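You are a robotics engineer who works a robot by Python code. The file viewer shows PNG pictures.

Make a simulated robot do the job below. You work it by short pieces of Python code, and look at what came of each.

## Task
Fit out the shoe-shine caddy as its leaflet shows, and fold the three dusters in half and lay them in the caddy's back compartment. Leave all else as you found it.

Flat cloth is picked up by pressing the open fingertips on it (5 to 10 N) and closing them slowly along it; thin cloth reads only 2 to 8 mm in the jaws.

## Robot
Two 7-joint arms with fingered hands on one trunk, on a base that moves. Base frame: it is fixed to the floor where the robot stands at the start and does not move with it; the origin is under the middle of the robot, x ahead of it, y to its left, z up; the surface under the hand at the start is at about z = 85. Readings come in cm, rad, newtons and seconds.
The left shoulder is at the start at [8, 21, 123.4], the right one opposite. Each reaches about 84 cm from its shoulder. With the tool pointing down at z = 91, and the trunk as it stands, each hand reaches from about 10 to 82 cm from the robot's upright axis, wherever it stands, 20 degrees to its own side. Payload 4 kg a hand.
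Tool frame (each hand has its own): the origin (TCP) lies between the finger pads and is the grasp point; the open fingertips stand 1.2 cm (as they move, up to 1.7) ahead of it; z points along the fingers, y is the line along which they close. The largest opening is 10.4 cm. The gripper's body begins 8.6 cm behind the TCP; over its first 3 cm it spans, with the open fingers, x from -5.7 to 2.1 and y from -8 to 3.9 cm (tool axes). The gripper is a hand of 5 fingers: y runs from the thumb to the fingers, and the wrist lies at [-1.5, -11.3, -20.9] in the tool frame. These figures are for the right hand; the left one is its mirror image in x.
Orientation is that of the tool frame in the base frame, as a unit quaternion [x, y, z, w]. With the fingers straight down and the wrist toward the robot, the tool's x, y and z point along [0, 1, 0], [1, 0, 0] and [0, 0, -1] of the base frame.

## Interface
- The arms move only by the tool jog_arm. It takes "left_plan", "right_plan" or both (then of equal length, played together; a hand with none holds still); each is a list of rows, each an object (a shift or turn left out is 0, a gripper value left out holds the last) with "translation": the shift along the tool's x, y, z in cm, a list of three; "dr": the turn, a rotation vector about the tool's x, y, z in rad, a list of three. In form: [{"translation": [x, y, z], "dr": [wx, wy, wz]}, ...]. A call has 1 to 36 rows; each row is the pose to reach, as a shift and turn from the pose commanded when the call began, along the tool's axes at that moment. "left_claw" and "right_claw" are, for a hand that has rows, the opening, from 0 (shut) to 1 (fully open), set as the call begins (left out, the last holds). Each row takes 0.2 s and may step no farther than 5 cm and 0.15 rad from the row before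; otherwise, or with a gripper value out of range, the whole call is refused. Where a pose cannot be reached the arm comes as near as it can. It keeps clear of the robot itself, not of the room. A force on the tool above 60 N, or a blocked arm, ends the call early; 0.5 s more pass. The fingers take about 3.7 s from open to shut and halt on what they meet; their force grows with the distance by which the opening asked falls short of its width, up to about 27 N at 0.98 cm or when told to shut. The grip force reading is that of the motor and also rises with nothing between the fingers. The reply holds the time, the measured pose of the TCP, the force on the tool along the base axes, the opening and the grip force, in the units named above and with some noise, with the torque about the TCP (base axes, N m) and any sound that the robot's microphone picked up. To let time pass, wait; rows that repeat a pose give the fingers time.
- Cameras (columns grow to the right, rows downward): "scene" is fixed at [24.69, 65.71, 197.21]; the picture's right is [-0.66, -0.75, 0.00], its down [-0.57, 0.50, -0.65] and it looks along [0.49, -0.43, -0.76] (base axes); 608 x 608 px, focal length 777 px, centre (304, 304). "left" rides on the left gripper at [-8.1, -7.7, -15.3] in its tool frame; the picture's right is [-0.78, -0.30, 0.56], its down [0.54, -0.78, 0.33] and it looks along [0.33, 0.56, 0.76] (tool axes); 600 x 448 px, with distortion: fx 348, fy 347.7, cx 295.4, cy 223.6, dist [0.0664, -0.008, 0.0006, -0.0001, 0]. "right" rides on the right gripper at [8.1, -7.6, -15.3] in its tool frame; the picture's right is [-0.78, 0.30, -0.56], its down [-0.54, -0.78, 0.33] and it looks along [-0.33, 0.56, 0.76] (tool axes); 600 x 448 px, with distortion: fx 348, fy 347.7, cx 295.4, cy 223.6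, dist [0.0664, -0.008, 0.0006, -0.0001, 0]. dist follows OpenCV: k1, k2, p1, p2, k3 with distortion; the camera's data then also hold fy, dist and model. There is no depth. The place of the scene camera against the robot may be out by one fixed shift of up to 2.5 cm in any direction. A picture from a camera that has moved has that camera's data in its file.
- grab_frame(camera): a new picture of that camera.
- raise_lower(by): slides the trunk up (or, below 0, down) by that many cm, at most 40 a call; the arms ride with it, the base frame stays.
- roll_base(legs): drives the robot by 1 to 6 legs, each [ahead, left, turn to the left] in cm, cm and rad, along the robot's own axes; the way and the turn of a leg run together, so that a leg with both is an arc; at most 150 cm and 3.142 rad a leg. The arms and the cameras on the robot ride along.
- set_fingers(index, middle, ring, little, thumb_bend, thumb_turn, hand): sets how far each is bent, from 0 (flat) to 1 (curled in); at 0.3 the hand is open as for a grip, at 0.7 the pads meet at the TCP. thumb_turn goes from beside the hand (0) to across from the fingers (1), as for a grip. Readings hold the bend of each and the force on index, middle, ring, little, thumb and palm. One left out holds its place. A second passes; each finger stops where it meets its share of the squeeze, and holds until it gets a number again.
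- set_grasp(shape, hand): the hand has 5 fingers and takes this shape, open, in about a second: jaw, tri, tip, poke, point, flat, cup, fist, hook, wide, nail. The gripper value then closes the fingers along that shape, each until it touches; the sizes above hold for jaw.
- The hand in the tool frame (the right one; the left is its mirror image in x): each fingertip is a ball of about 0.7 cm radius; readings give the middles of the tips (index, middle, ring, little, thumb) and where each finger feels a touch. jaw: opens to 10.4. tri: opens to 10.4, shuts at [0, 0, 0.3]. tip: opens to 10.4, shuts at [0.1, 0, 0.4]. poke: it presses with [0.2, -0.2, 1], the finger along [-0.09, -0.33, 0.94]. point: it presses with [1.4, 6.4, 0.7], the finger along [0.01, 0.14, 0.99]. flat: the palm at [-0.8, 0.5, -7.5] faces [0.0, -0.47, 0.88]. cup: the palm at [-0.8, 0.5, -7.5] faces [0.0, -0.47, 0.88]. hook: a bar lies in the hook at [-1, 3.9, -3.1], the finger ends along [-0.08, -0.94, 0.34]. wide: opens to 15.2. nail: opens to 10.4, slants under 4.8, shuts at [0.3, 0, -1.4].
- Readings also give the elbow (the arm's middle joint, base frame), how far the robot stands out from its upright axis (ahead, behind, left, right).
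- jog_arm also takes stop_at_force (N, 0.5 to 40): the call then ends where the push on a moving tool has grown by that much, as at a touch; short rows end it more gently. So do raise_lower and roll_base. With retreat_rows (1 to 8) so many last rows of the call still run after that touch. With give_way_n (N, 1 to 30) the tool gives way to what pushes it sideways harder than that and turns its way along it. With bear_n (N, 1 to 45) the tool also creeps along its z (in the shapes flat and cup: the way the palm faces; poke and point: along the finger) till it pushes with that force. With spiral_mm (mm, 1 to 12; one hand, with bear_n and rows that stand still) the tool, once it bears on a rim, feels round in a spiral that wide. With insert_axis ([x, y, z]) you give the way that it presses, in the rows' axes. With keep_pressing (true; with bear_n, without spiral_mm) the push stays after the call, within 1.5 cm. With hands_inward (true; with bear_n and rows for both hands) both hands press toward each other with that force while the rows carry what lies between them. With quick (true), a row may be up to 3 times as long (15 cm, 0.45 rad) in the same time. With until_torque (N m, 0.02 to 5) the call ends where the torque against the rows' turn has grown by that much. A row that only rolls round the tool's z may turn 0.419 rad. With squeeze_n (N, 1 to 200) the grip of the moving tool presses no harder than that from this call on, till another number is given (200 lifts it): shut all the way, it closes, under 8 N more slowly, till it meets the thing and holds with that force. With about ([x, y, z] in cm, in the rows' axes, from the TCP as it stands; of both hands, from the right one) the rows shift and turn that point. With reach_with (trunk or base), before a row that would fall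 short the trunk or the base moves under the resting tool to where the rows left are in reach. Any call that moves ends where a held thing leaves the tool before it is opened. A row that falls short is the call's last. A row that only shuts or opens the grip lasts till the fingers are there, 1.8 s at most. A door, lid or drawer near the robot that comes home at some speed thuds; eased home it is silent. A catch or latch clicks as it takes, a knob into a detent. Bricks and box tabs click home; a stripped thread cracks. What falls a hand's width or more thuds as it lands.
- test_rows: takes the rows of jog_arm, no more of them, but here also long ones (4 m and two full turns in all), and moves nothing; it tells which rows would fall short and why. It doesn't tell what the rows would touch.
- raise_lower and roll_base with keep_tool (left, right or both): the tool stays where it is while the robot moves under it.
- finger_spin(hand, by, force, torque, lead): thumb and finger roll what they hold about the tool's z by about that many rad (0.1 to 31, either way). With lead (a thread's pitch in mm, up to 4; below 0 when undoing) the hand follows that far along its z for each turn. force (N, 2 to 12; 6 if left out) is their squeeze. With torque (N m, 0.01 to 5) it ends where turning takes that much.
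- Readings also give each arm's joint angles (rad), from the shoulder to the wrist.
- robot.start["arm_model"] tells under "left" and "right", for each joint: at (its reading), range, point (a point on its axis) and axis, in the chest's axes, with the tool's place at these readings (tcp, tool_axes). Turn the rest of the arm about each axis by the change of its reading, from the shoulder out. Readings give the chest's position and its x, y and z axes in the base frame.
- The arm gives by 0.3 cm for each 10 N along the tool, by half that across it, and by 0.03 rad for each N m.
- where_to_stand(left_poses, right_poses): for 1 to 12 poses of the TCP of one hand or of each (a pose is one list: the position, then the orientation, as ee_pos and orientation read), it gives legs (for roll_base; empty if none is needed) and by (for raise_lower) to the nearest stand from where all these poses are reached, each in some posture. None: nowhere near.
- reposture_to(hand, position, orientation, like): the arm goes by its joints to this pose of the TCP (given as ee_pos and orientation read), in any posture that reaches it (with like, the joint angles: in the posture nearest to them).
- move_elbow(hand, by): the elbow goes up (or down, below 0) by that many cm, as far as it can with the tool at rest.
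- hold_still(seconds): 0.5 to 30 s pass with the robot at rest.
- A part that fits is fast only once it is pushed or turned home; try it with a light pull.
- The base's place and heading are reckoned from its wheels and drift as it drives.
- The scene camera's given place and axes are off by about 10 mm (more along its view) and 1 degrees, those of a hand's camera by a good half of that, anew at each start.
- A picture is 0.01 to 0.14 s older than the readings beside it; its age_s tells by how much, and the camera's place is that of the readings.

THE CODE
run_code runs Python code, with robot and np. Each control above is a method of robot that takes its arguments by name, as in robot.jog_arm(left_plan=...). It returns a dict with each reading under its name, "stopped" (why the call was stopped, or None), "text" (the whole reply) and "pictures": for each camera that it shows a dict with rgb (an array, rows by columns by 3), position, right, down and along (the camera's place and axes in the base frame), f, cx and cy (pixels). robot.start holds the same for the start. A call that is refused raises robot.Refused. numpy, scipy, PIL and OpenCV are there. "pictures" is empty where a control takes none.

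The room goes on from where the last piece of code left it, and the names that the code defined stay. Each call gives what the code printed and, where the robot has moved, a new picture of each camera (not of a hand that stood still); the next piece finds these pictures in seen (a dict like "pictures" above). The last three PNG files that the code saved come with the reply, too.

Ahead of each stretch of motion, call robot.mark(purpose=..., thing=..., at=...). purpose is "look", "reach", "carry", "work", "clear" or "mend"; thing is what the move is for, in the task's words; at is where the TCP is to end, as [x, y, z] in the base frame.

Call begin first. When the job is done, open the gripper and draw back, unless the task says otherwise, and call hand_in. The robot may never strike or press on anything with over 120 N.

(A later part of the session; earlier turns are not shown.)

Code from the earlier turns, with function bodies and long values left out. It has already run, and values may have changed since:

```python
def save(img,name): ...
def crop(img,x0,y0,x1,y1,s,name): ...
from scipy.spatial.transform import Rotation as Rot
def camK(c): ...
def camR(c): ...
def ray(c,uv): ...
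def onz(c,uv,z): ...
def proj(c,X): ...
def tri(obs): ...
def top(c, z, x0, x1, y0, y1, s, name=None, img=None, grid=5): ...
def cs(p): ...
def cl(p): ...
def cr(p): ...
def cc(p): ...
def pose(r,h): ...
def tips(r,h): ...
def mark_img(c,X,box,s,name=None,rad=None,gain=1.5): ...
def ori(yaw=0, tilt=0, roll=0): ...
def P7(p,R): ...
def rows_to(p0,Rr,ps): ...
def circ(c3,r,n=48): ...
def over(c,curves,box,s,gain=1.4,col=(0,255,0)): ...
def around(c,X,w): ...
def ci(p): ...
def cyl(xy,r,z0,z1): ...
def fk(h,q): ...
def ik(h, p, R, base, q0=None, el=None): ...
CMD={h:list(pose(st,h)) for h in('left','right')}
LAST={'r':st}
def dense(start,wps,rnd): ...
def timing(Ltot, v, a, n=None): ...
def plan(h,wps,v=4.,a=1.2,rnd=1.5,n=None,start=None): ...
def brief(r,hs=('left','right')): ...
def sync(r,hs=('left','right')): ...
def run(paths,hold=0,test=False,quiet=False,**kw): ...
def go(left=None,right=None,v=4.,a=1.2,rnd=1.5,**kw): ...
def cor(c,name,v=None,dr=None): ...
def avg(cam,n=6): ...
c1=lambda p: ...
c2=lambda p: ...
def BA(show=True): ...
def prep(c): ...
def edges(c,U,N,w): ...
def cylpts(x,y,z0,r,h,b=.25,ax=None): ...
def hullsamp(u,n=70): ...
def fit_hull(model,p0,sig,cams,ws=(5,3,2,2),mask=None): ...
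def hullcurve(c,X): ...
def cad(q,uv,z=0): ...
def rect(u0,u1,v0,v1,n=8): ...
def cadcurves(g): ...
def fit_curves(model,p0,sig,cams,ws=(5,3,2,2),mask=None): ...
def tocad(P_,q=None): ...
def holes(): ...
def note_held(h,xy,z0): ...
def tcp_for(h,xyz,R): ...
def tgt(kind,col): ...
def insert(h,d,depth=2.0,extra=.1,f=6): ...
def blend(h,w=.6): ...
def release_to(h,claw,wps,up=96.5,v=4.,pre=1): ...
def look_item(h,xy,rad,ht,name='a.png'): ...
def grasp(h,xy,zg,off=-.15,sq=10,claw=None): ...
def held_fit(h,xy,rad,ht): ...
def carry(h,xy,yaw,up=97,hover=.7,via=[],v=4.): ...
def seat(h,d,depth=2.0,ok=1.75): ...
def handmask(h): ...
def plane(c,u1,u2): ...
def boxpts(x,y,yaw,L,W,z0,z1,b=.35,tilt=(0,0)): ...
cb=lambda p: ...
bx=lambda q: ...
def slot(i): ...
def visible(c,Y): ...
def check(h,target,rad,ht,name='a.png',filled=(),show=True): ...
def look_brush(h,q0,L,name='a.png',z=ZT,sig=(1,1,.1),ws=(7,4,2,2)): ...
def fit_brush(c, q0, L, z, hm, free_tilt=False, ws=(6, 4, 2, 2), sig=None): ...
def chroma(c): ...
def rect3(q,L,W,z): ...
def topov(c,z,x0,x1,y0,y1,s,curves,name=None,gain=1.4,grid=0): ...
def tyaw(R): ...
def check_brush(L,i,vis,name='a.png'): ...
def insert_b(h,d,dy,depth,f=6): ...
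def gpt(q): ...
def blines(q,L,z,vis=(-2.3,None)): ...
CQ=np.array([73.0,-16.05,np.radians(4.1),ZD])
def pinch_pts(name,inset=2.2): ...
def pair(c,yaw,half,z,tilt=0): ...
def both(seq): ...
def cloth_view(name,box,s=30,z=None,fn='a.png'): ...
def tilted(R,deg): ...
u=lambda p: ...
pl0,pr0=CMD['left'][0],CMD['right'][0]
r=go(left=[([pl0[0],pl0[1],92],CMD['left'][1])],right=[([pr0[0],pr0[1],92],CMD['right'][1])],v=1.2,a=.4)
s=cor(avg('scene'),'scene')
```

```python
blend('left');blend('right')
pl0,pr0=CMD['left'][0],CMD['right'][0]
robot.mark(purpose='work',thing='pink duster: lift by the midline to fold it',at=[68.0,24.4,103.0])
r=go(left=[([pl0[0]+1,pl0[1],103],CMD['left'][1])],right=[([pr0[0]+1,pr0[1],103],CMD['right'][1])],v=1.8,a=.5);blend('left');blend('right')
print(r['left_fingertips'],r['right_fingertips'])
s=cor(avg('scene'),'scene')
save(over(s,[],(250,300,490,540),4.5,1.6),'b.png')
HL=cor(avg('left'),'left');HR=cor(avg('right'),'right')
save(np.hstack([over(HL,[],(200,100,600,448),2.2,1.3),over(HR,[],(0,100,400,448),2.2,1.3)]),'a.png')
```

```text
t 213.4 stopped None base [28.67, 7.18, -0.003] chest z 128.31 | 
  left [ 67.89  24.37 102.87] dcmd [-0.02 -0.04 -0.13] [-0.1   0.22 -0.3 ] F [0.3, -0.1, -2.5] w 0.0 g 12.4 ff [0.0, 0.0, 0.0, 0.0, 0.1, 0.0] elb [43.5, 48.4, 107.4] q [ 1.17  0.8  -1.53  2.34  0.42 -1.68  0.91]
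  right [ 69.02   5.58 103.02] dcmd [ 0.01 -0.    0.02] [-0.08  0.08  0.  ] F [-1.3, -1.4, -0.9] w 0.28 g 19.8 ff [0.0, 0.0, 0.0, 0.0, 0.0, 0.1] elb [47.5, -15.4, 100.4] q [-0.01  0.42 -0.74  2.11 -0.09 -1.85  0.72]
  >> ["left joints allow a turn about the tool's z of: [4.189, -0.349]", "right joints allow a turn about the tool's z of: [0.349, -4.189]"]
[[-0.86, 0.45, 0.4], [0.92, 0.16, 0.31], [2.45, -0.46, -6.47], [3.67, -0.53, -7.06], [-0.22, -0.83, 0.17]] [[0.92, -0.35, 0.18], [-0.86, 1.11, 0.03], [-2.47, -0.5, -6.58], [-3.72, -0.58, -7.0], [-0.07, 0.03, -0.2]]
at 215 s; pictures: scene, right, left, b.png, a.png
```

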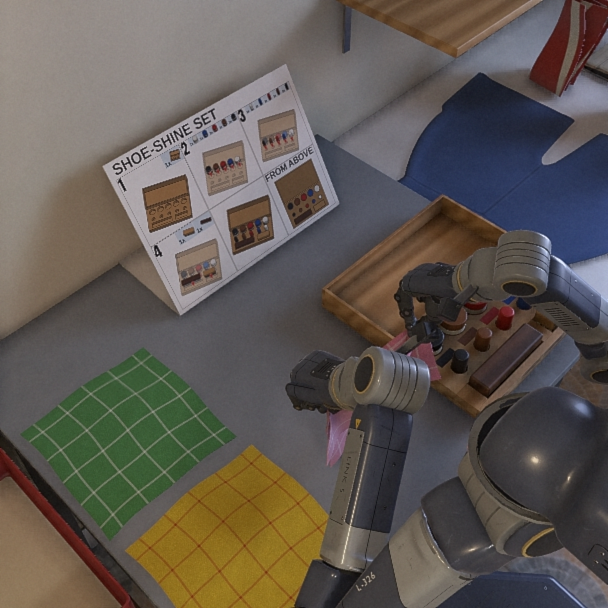

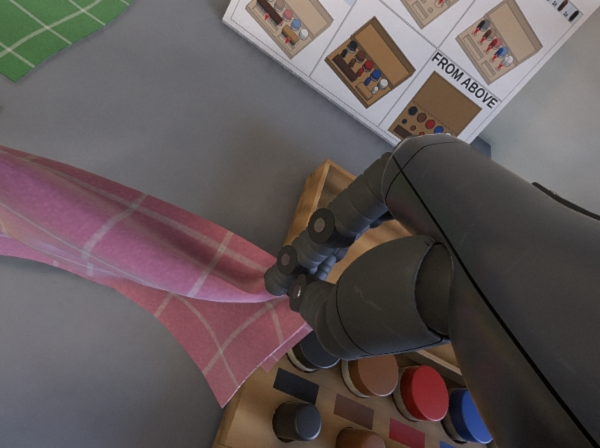

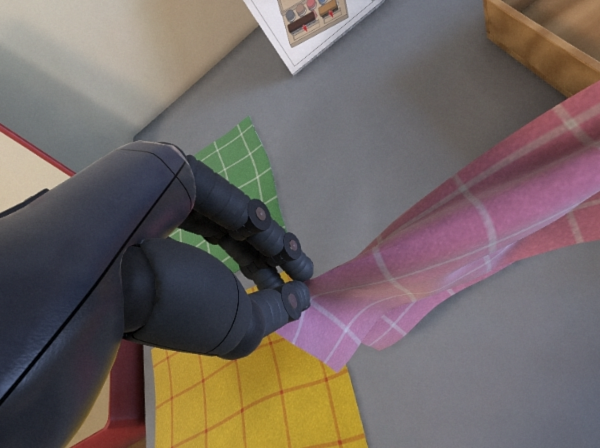

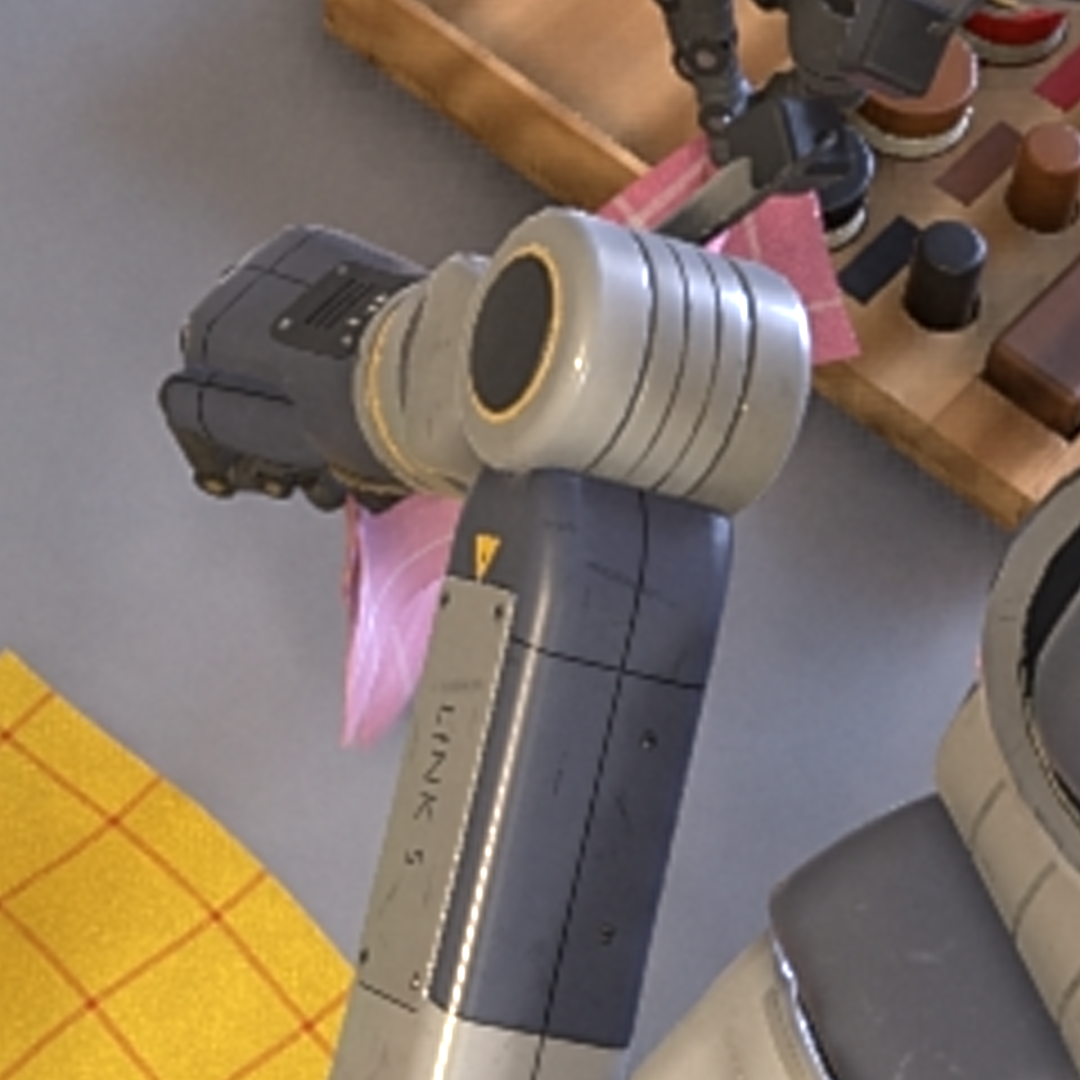

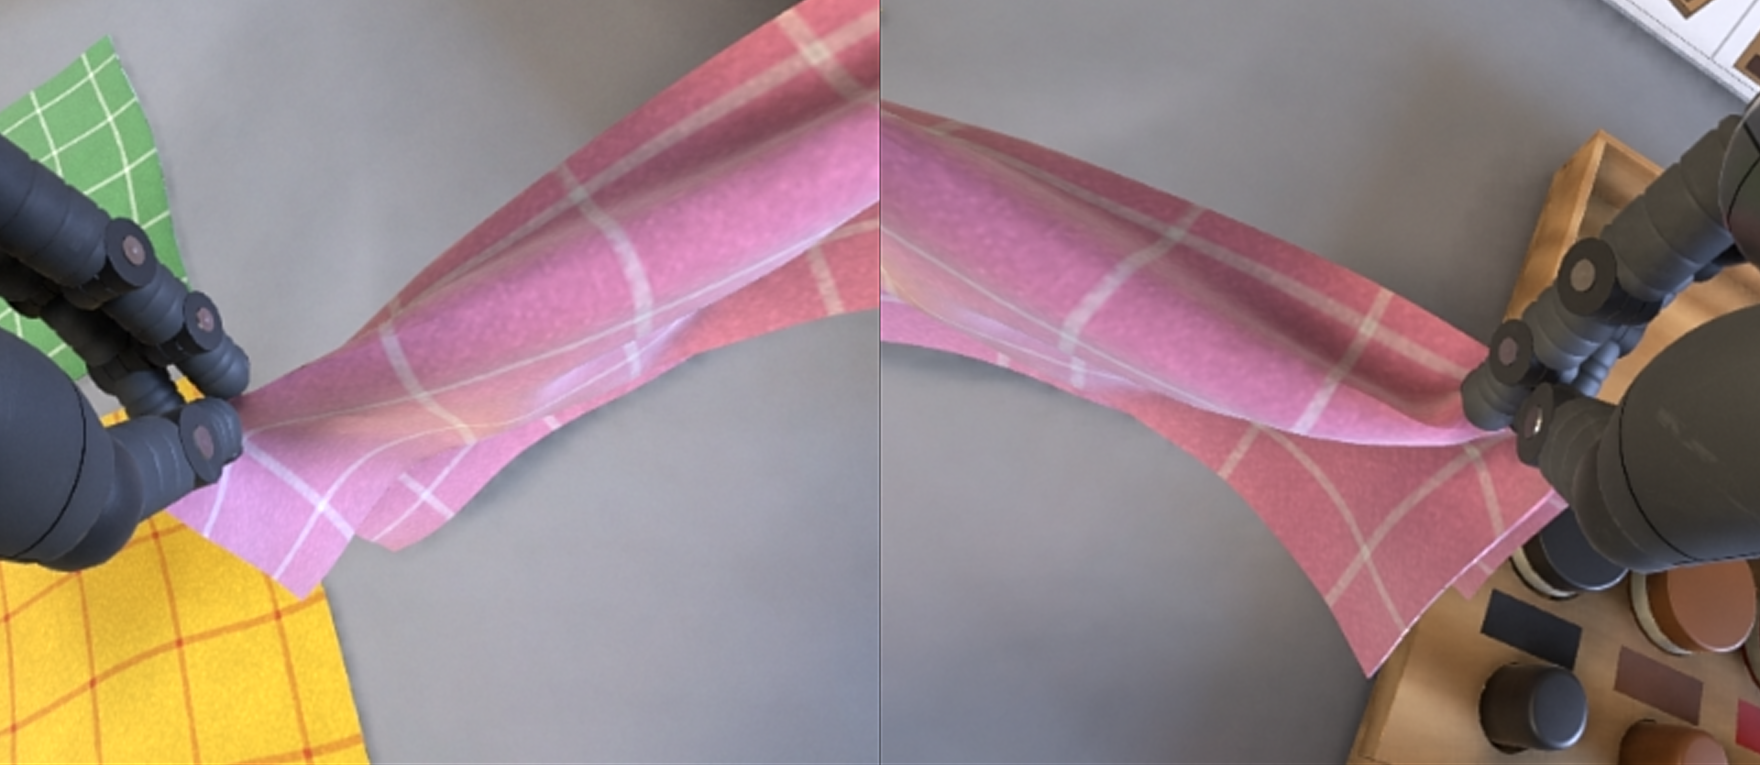

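```python
sl=lambda p:(250+p[0]/4.5,300+p[1]/4.5);hl=lambda p:(200+p[0]/2.2,100+p[1]/2.2);hr=lambda p:((p[0]-880)/2.2,100+p[1]/2.2)
print('NL',tri([(s,sl((345,745))),(HL,hl((305,597)))]),'or FL',tri([(s,sl((345,745))),(HL,hl((395,550)))]))
print('NR',tri([(s,sl((858,353))),(HR,hr((1368,678)))]))
for nm,c,u in [('FL',HL,hl((395,550))),('NL',HL,hl((305,597))),('FR',HR,hr((1468,598)))]: print(nm,onz(c,[u],91),onz(c,[u],93),onz(c,[u],95))
print('mid stripe/mid stripe',tri([(HL,hl((812,45))),(HR,hr((945,128)))]))
print(CMD['left'][0],CMD['right'][0])
```

```text
NL (array([65.05, 27.09, 92.85]), [0.07, 0.07]) or FL (array([66.68, 25.2 , 87.92]), [0.35, 0.35])
NR (array([63.74,  4.06, 94.22]), [0.09, 0.09])
FL [[65.7 24.2 91. ]] [[65.28 23.63 93.  ]] [[64.87 23.05 95.  ]]
NL [[65.33 27.85 91.  ]] [[64.95 27.   93.  ]] [[64.56 26.16 95.  ]]
FR [[67.51  0.81 91.  ]] [[67.02  1.57 93.  ]] [[66.54  2.33 95.  ]]
mid stripe/mid stripe (array([ 63.73,  13.98, 111.75]), [0.06, 0.06])
[ 67.9   24.39 102.92] [ 69.02   5.58 103.01]
at 215 s; pictures: none, as the robot has not moved
```

```python
def grip_frame():
    pl,pr=CMD['left'][0],CMD['right'][0];c=(pl+pr)/2;e=pl-pr;yw=np.arctan2(-e[0],e[1])
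    return c,yw,{h:(CMD[h][0]-c,CMD[h][1].copy()) for h in('left','right')}
def rigid(G,c,yw,tilt=0):
    Rz=Rot.from_euler('z',yw-G[1]).as_matrix();ax=np.array([-np.sin(yw),np.cos(yw),0]);Rt=Rot.from_rotvec(-np.radians(tilt)*ax).as_matrix()
    return {h:(np.array(c)+Rz@G[2][h][0],Rt@Rz@G[2][h][1]) for h in('left','right')}
def cuv(u,v,z): return np.array([*cad(CQ,[u,v])[0,:2],z])
def go2(G,seq,v=3.,a=.6,rnd=1.5,hold=0,pre=0,**kw):
    W=[rigid(G,*s) for s in seq]
    ul,Al,Rl=dense(CMD['left'],[w['left'] for w in W],rnd);ur,Ar,Rr=dense(CMD['right'],[w['right'] for w in W],rnd)
    f=timing(max(ul[-1],ur[-1]),v,a);P_={}
    for h,u,A,Rs in(('left',ul,Al,Rl),('right',ur,Ar,Rr)):
        Q=np.c_[[np.interp(f*u[-1],u,A[:,k]) for k in range(6)]].T
        P_[h]=[tuple(CMD[h])]*pre+[(q[:3],Rs@Rot.from_rotvec(q[3:]).as_matrix()) for q in Q]
    r=run(P_,hold=hold,**kw)
    if not kw.get('test'): blend('left',.4);blend('right',.4)
    return r
G=grip_frame();c0=G[0]
robot.mark(purpose='carry',thing='folded pink duster',at=[*map(float,cuv(15.6,-9.4,87.8))])
seq=[(c0+[3,-1,2.3],G[1]),(cuv(10.5,0,105.3),CQ[2]),(cuv(10.5,0,98.5),CQ[2])]
t_=go2(G,seq,test=True);assert 'every row' in t_['text']
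r=go2(G,seq,v=2.8,a=.5)
s=cor(avg('scene'),'scene');save(over(s,[],(300,170,560,400),4.5,1.6),'b.png')
```

```text
20 rows: every row is in reach
left fingertips at the last pose, as now bent (base frame): [[83.3, -6.8, 98.0], [82.8, -5.0, 98.1], [82.0, -3.1, 104.7], [81.7, -1.9, 105.1], [82.0, -6.2, 98.1]]
right fingertips at the last pose, as now bent (base frame): [[83.7, -23.8, 98.4], [85.3, -25.5, 98.3], [83.7, -27.9, 104.8], [83.7, -29.2, 105.1], [84.2, -24.8, 98.7]]
t 220.5 stopped None base [28.67, 7.18, -0.003] chest z 128.27 | 
  left [82.81 -5.91 98.32] dcmd [ 0.01 -0.   -0.14] [ 0.28 -0.04  0.16] F [-1.8, -1.4, 1.1] w 0.0 g 12.0 ff [0.1, 0.1, 0.0, 0.1, 0.0, 0.0] elb [62.9, 24.4, 113.9] q [-0.2   1.09 -1.19  1.19  0.34 -1.5   1.34]
  right [ 84.16 -24.71  98.54] dcmd [ 0.01 -0.02 -0.  ] [-0.04 -0.   -0.05] F [0.7, 0.3, 1.3] w 0.28 g 20.1 ff [0.1, 0.0, 0.1, 0.0, 0.0, 0.0] elb [48.0, -23.4, 102.1] q [ 0.63  0.58 -0.34  1.57  0.48 -1.47 -0.2 ]
  >> ["left joints allow a turn about the tool's z of: [2.269, -1.222]", "right joints allow a turn about the tool's z of: [2.269, -2.094]"]
at 221 s; pictures: scene, right, left, b.png
```

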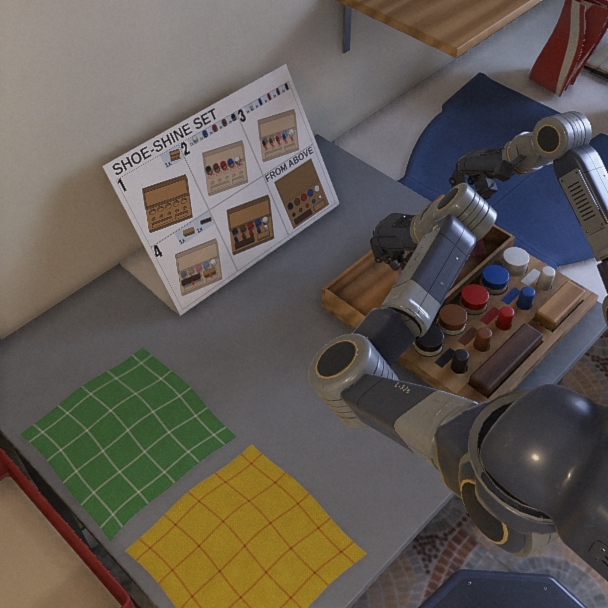

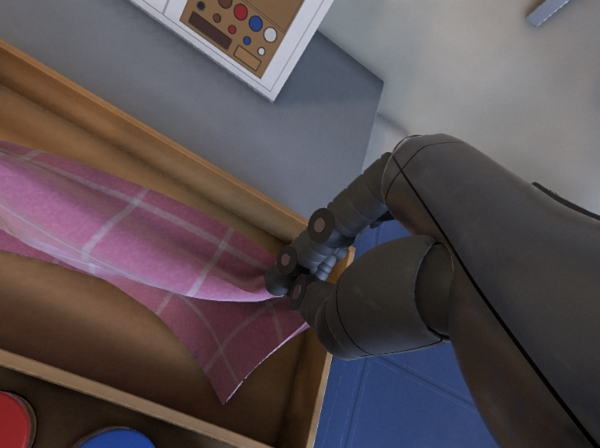

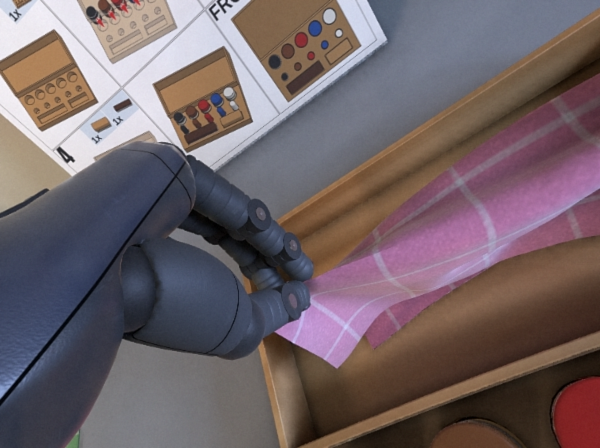

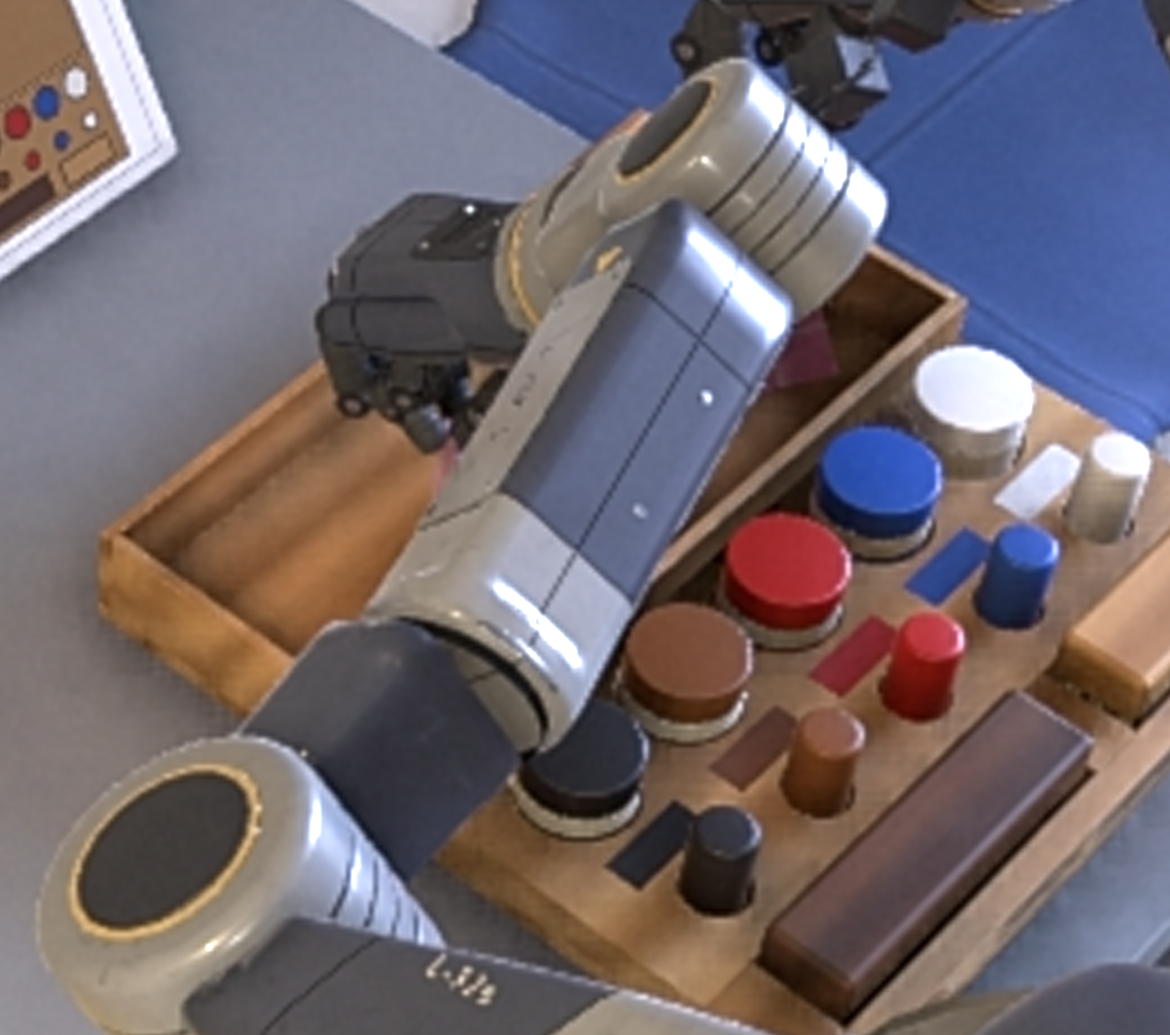

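```python
HL=cor(avg('left'),'left');HR=cor(avg('right'),'right')
save(np.hstack([over(HL,[],(250,100,600,400),2.6,1.6),over(HR,[],(0,120,350,420),2.6,1.6)]),'a.png')
for a,b in [((488,268),(88,276)),((580,241),(157,315)),((414,300),(55,265)),((452,167),(147,189)),((553,100),(232,230))]:
    X,e=tri([(HL,a),(HR,b)]);print(tocad(X),X[2].round(2),e)
```

```text
[9.28 0.13] 89.17 [0.15, 0.15]
[ 8.78 -4.64] 88.64 [0.03, 0.03]
[15.71  7.54] 66.12 [1.05, 1.05]
[12.48 -0.75] 96.43 [0.11, 0.11]
[12.48 -5.52] 96.92 [0.14, 0.14]
at 221 s; pictures: a.png
```

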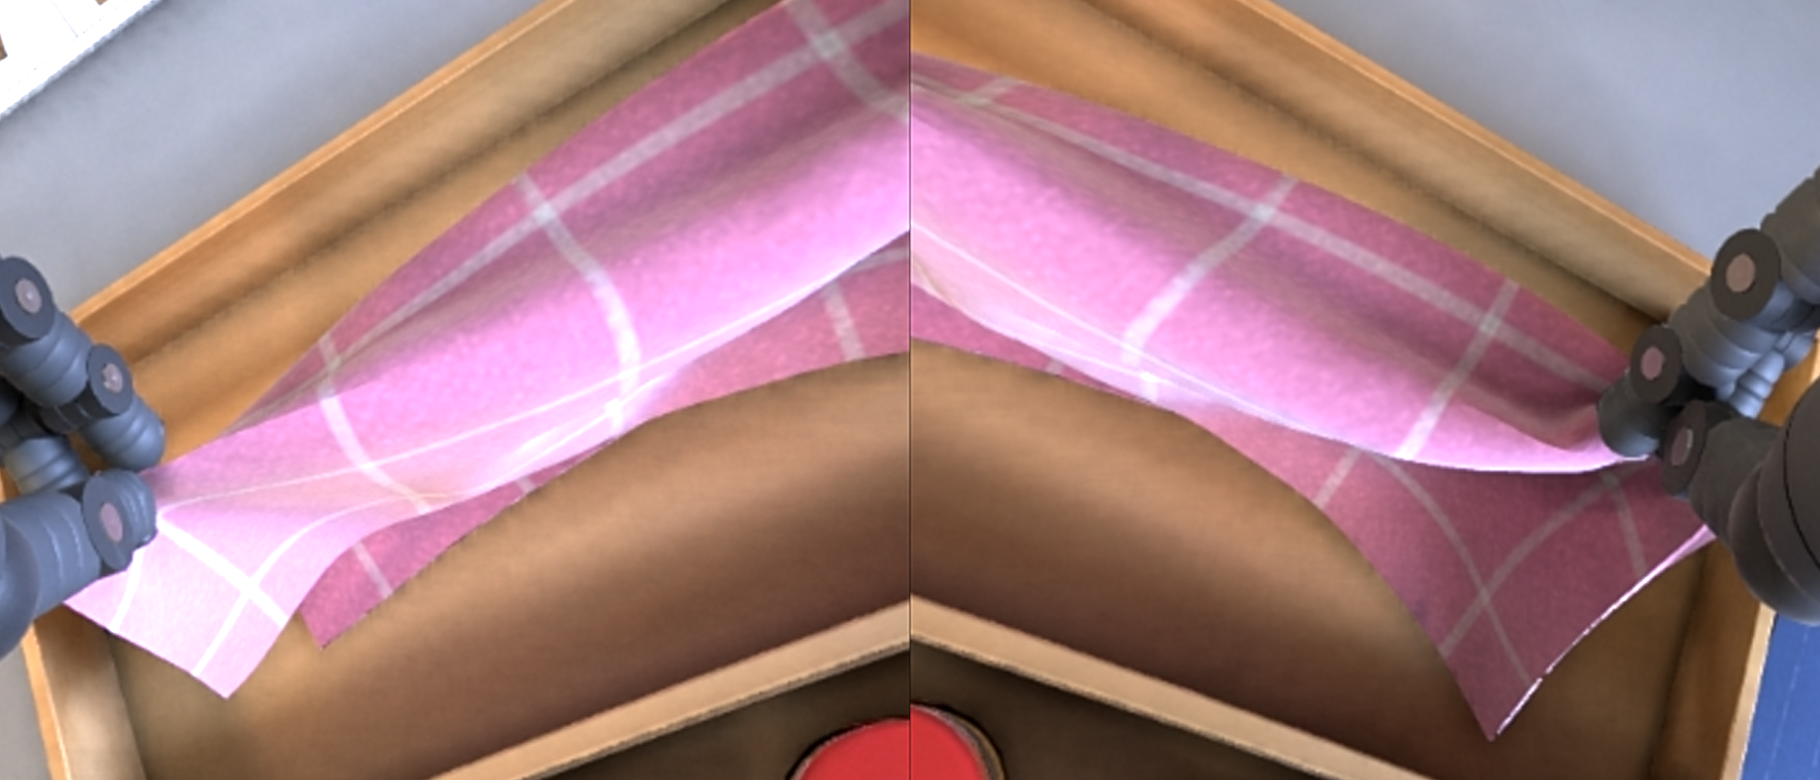

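```python
yw=CQ[2]
seq=[(cuv(8.2,0,98.6),yw),(cuv(8.2,0,96.2),yw),(cuv(12.2,0,93),yw),(cuv(14.8,0,89.9),yw),(cuv(15.7,0,88.0),yw)]
t_=go2(G,seq,test=True,v=1.1,a=.3,rnd=.7);assert 'every row' in t_['text']
r=go2(G,seq,v=1.1,a=.3,rnd=.7)
def comp_view(z=86.4,fn='a.png',s=24):
    r=LAST['r'];cur=[cad(CQ,[[3.95,16.8],[20.3,16.8],[20.3,-16.8],[3.95,-16.8],[3.95,16.8]])]
    ims=[topov(cor(avg(h,3),h),z,72,98,-36,4,s,cur,gain=1.4,grid=5) for h in('left','right')]
    save(np.vstack(ims),fn)
comp_view()
```

```text
19 rows: every row is in reach
left fingertips at the last pose, as now bent (base frame): [[88.5, -6.4, 87.5], [88.0, -4.6, 87.6], [87.2, -2.7, 94.2], [86.9, -1.5, 94.6], [87.2, -5.8, 87.7]]
right fingertips at the last pose, as now bent (base frame): [[88.9, -23.4, 87.9], [90.5, -25.1, 87.8], [88.9, -27.5, 94.3], [88.9, -28.8, 94.6], [89.4, -24.4, 88.1]]
t 225.0 stopped None base [28.67, 7.18, -0.003] chest z 128.24 | 
  left [87.96 -5.55 87.91] dcmd [-0.03 -0.02 -0.05] [ 0.36  0.04 -0.08] F [-0.5, 0.2, 0.9] w 0.0 g 11.5 ff [0.1, 0.0, 0.0, 0.0, 0.0, 0.0] elb [61.6, 22.5, 112.3] q [-0.28  1.03 -1.23  0.78  0.32 -1.12  1.33]
  right [ 89.34 -24.26  88.  ] dcmd [ 0.01  0.06 -0.05] [-0.04 -0.   -0.05] F [-0.6, -1.2, 1.4] w 0.28 g 20.3 ff [0.1, 0.0, 0.0, 0.1, 0.0, 0.0] elb [48.7, -22.3, 102.0] q [ 0.54  0.57 -0.35  1.18  0.47 -1.1  -0.29]
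  >> ["left joints allow a turn about the tool's z of: [1.571, -0.524]", "right joints allow a turn about the tool's z of: [2.094, -1.222]"]
at 225 s; pictures: scene, right, left, a.png
```

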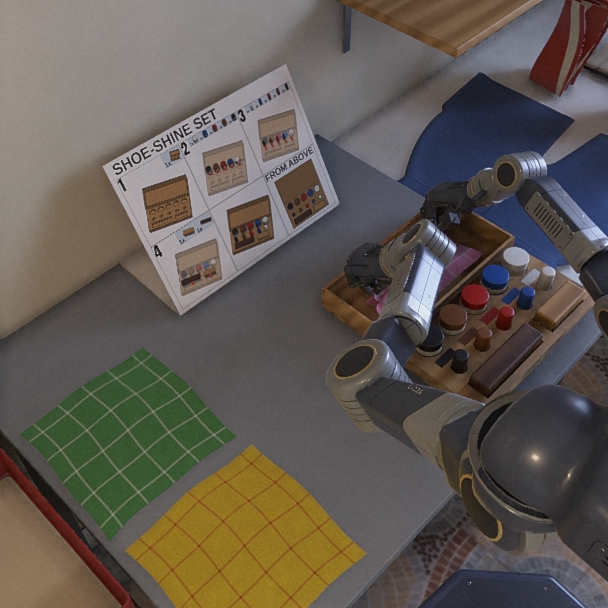

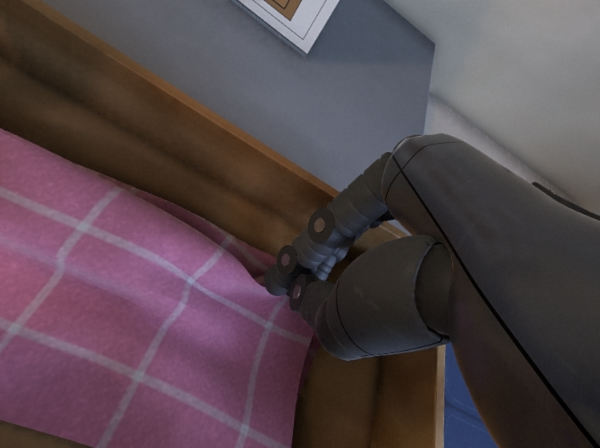

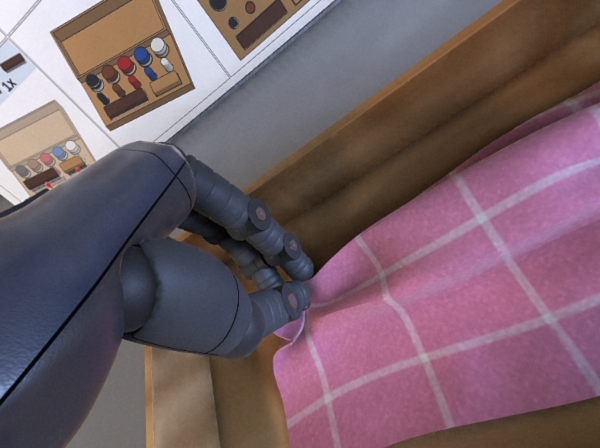

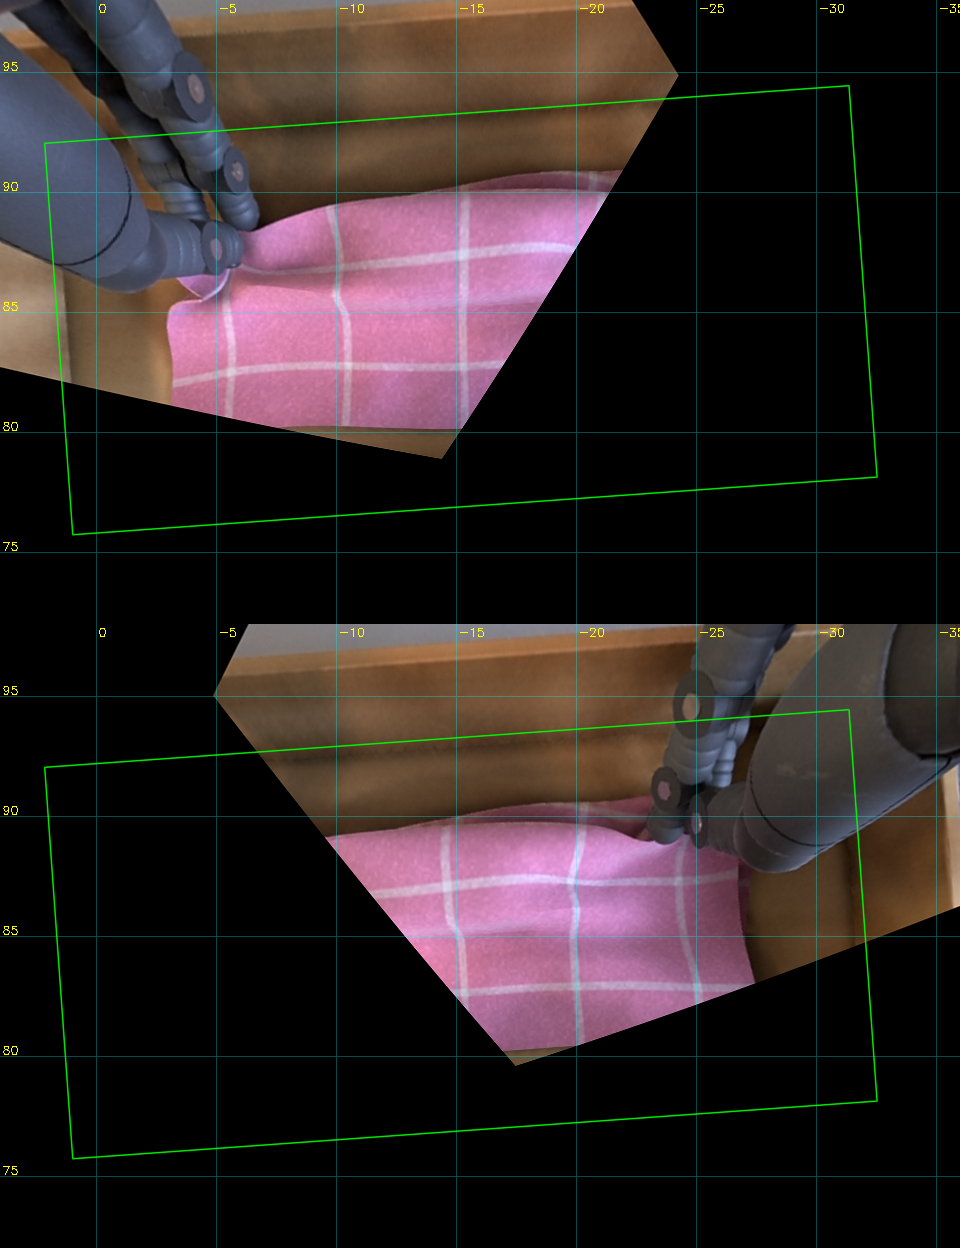

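```python
robot.mark(purpose='clear',thing='pink duster',at=[*map(float,cuv(15.7,-9.4,100))])
r=go2(G,[(cuv(15.9,0,92),yw),(cuv(14.5,0,100),yw)],v=2.5,a=.5,pre=4,left_claw=.27,right_claw=.27)
comp_view()
s=cor(avg('scene'),'scene');save(over(s,[],(300,170,560,400),4.5,1.6),'b.png')
```

```text
t 229.1 stopped None base [28.66, 7.18, -0.003] chest z 128.24 | 
  left [86.76 -5.63 99.92] dcmd [-0.03 -0.01 -0.03] [-0.05  0.11  0.15] F [-0.4, 1.2, -1.2] w 2.86 g 0.1 ff [0.1, 0.1, 0.0, 0.0, 0.0, 0.0] elb [63.8, 23.9, 115.8] q [-0.21  1.17 -1.16  1.05  0.4  -1.42  1.26]
  right [ 88.18 -24.44 100.04] dcmd [ 0.04 -0.03 -0.  ] [-0.04 -0.   -0.05] F [-1.5, -1.0, -0.9] w 2.66 g 0.1 ff [0.0, 0.0, 0.0, 0.0, 0.0, 0.0] elb [51.3, -24.6, 104.3] q [ 0.58  0.71 -0.35  1.42  0.49 -1.44 -0.16]
  >> ["left joints allow a turn about the tool's z of: [1.92, -0.873]", "right joints allow a turn about the tool's z of: [2.443, -1.571]"]
at 229 s; pictures: scene, right, left, a.png, b.png
```

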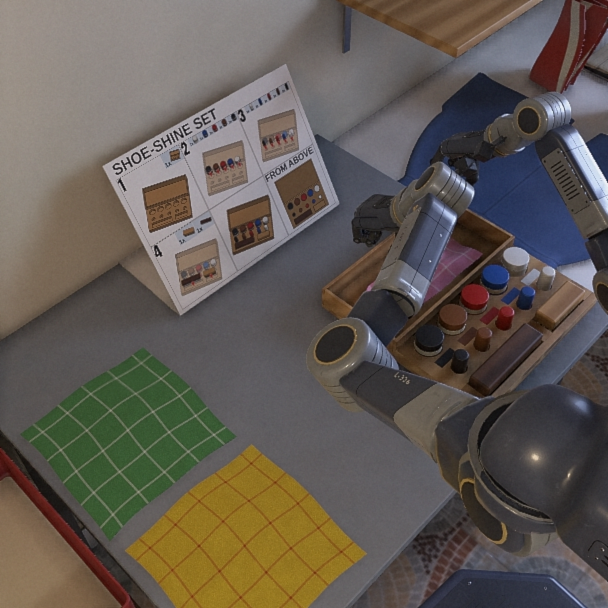

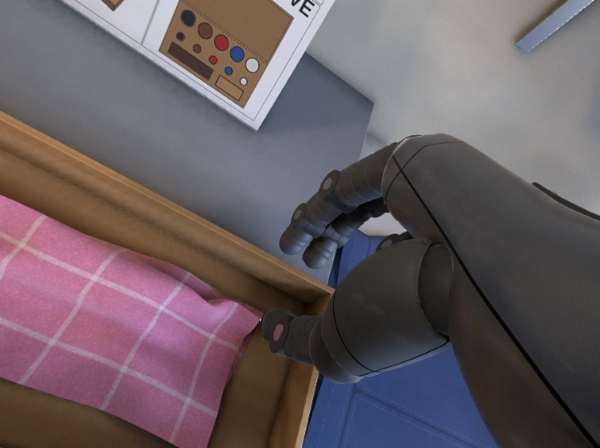

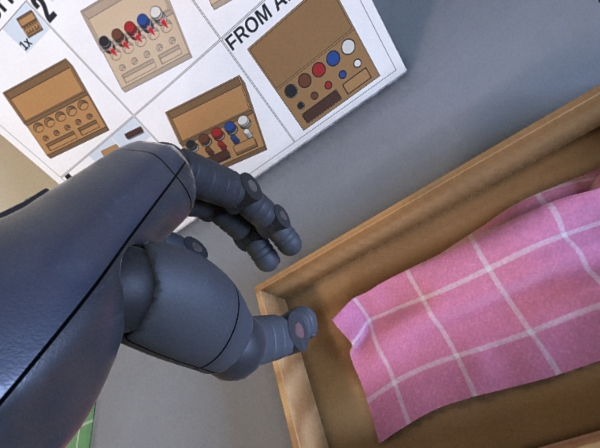

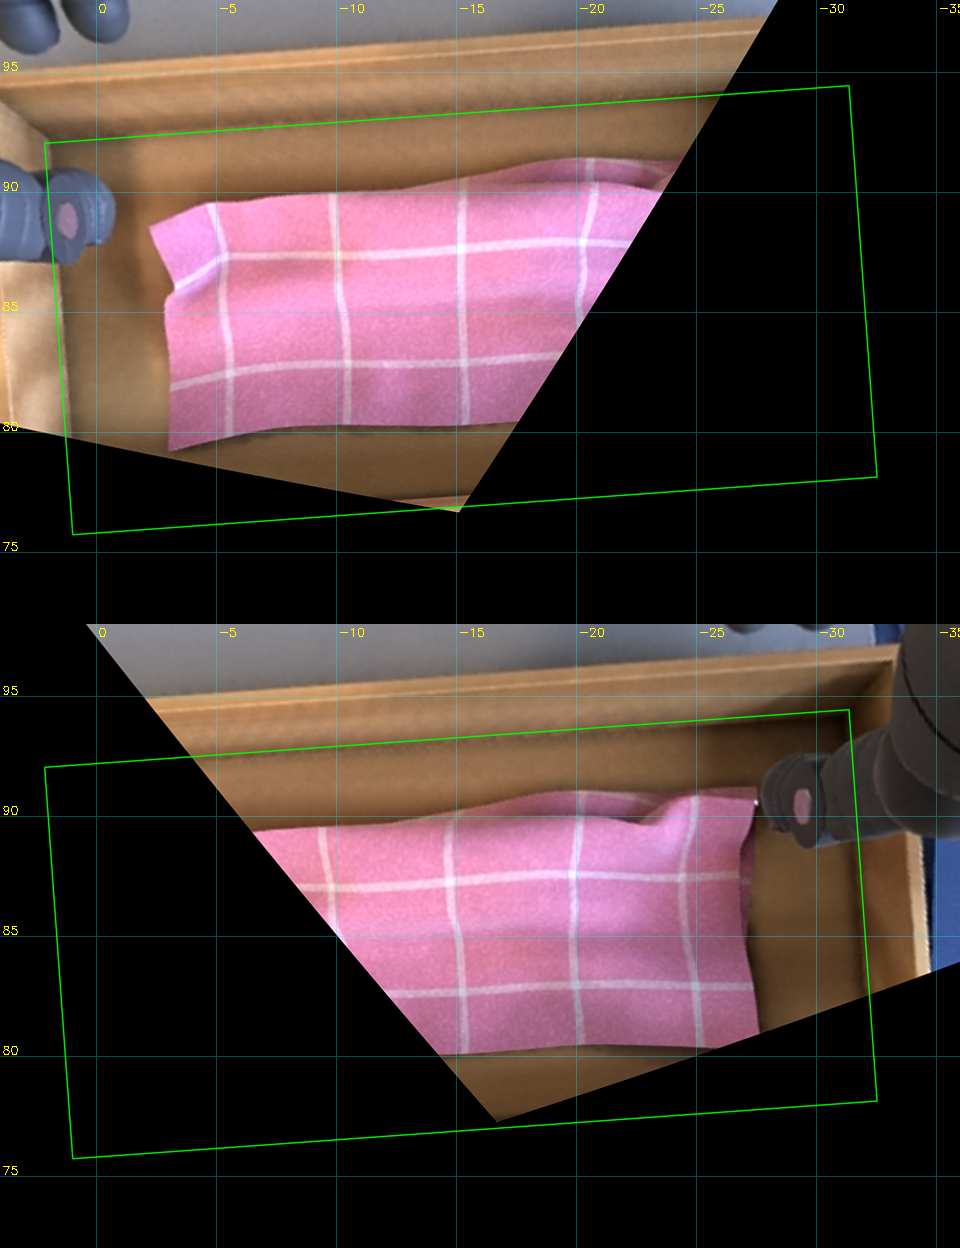

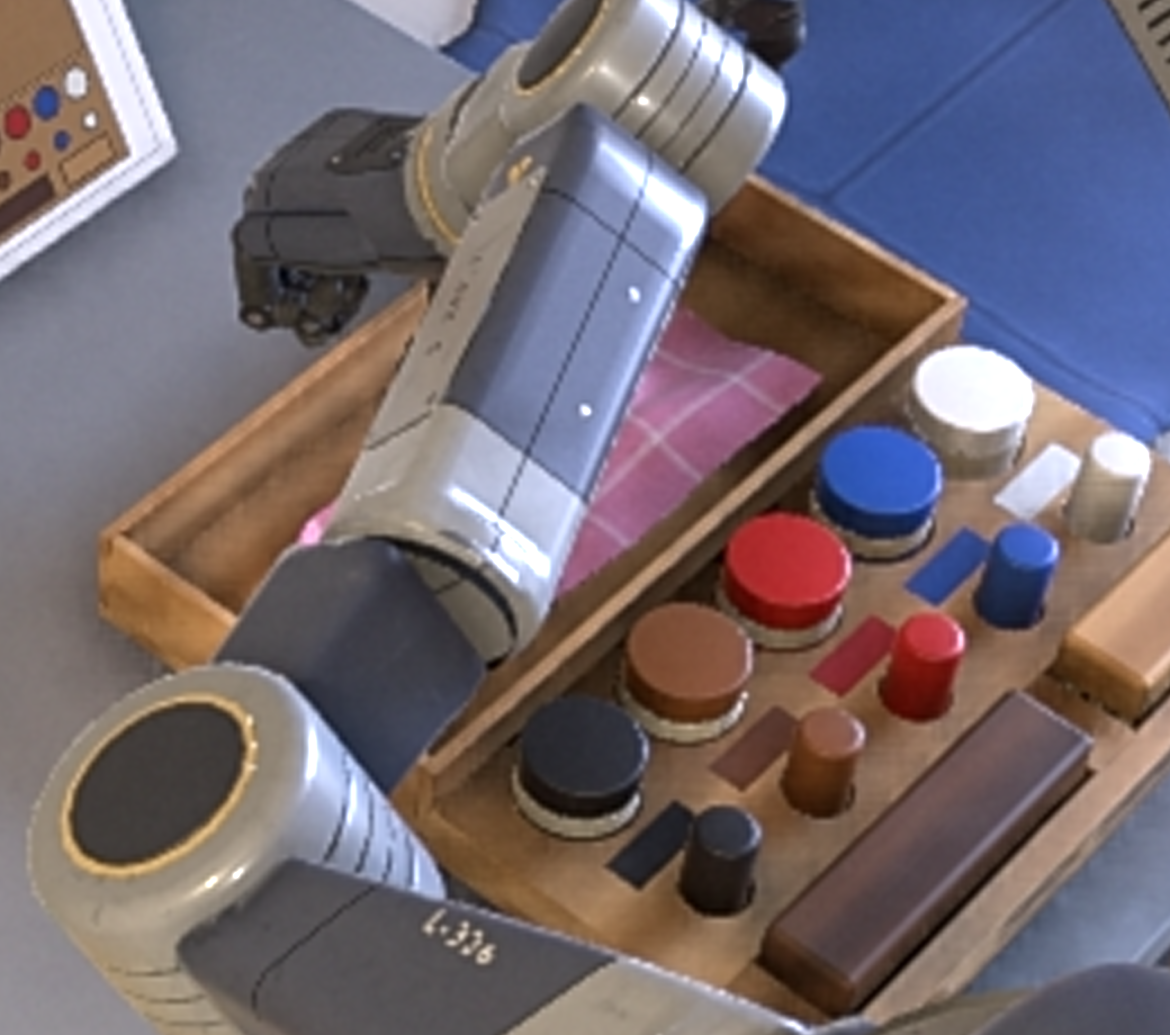

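```python
HL=cor(avg('left',10),'left');HR=cor(avg('right',10),'right');s=cor(avg('scene',10),'scene')
save(over(HL,[],(310,150,600,448),4,1.25),'a.png');save(over(HR,[],(0,180,290,448),4,1.4),'b.png')
```

```text
at 229 s; pictures: a.png, b.png
```

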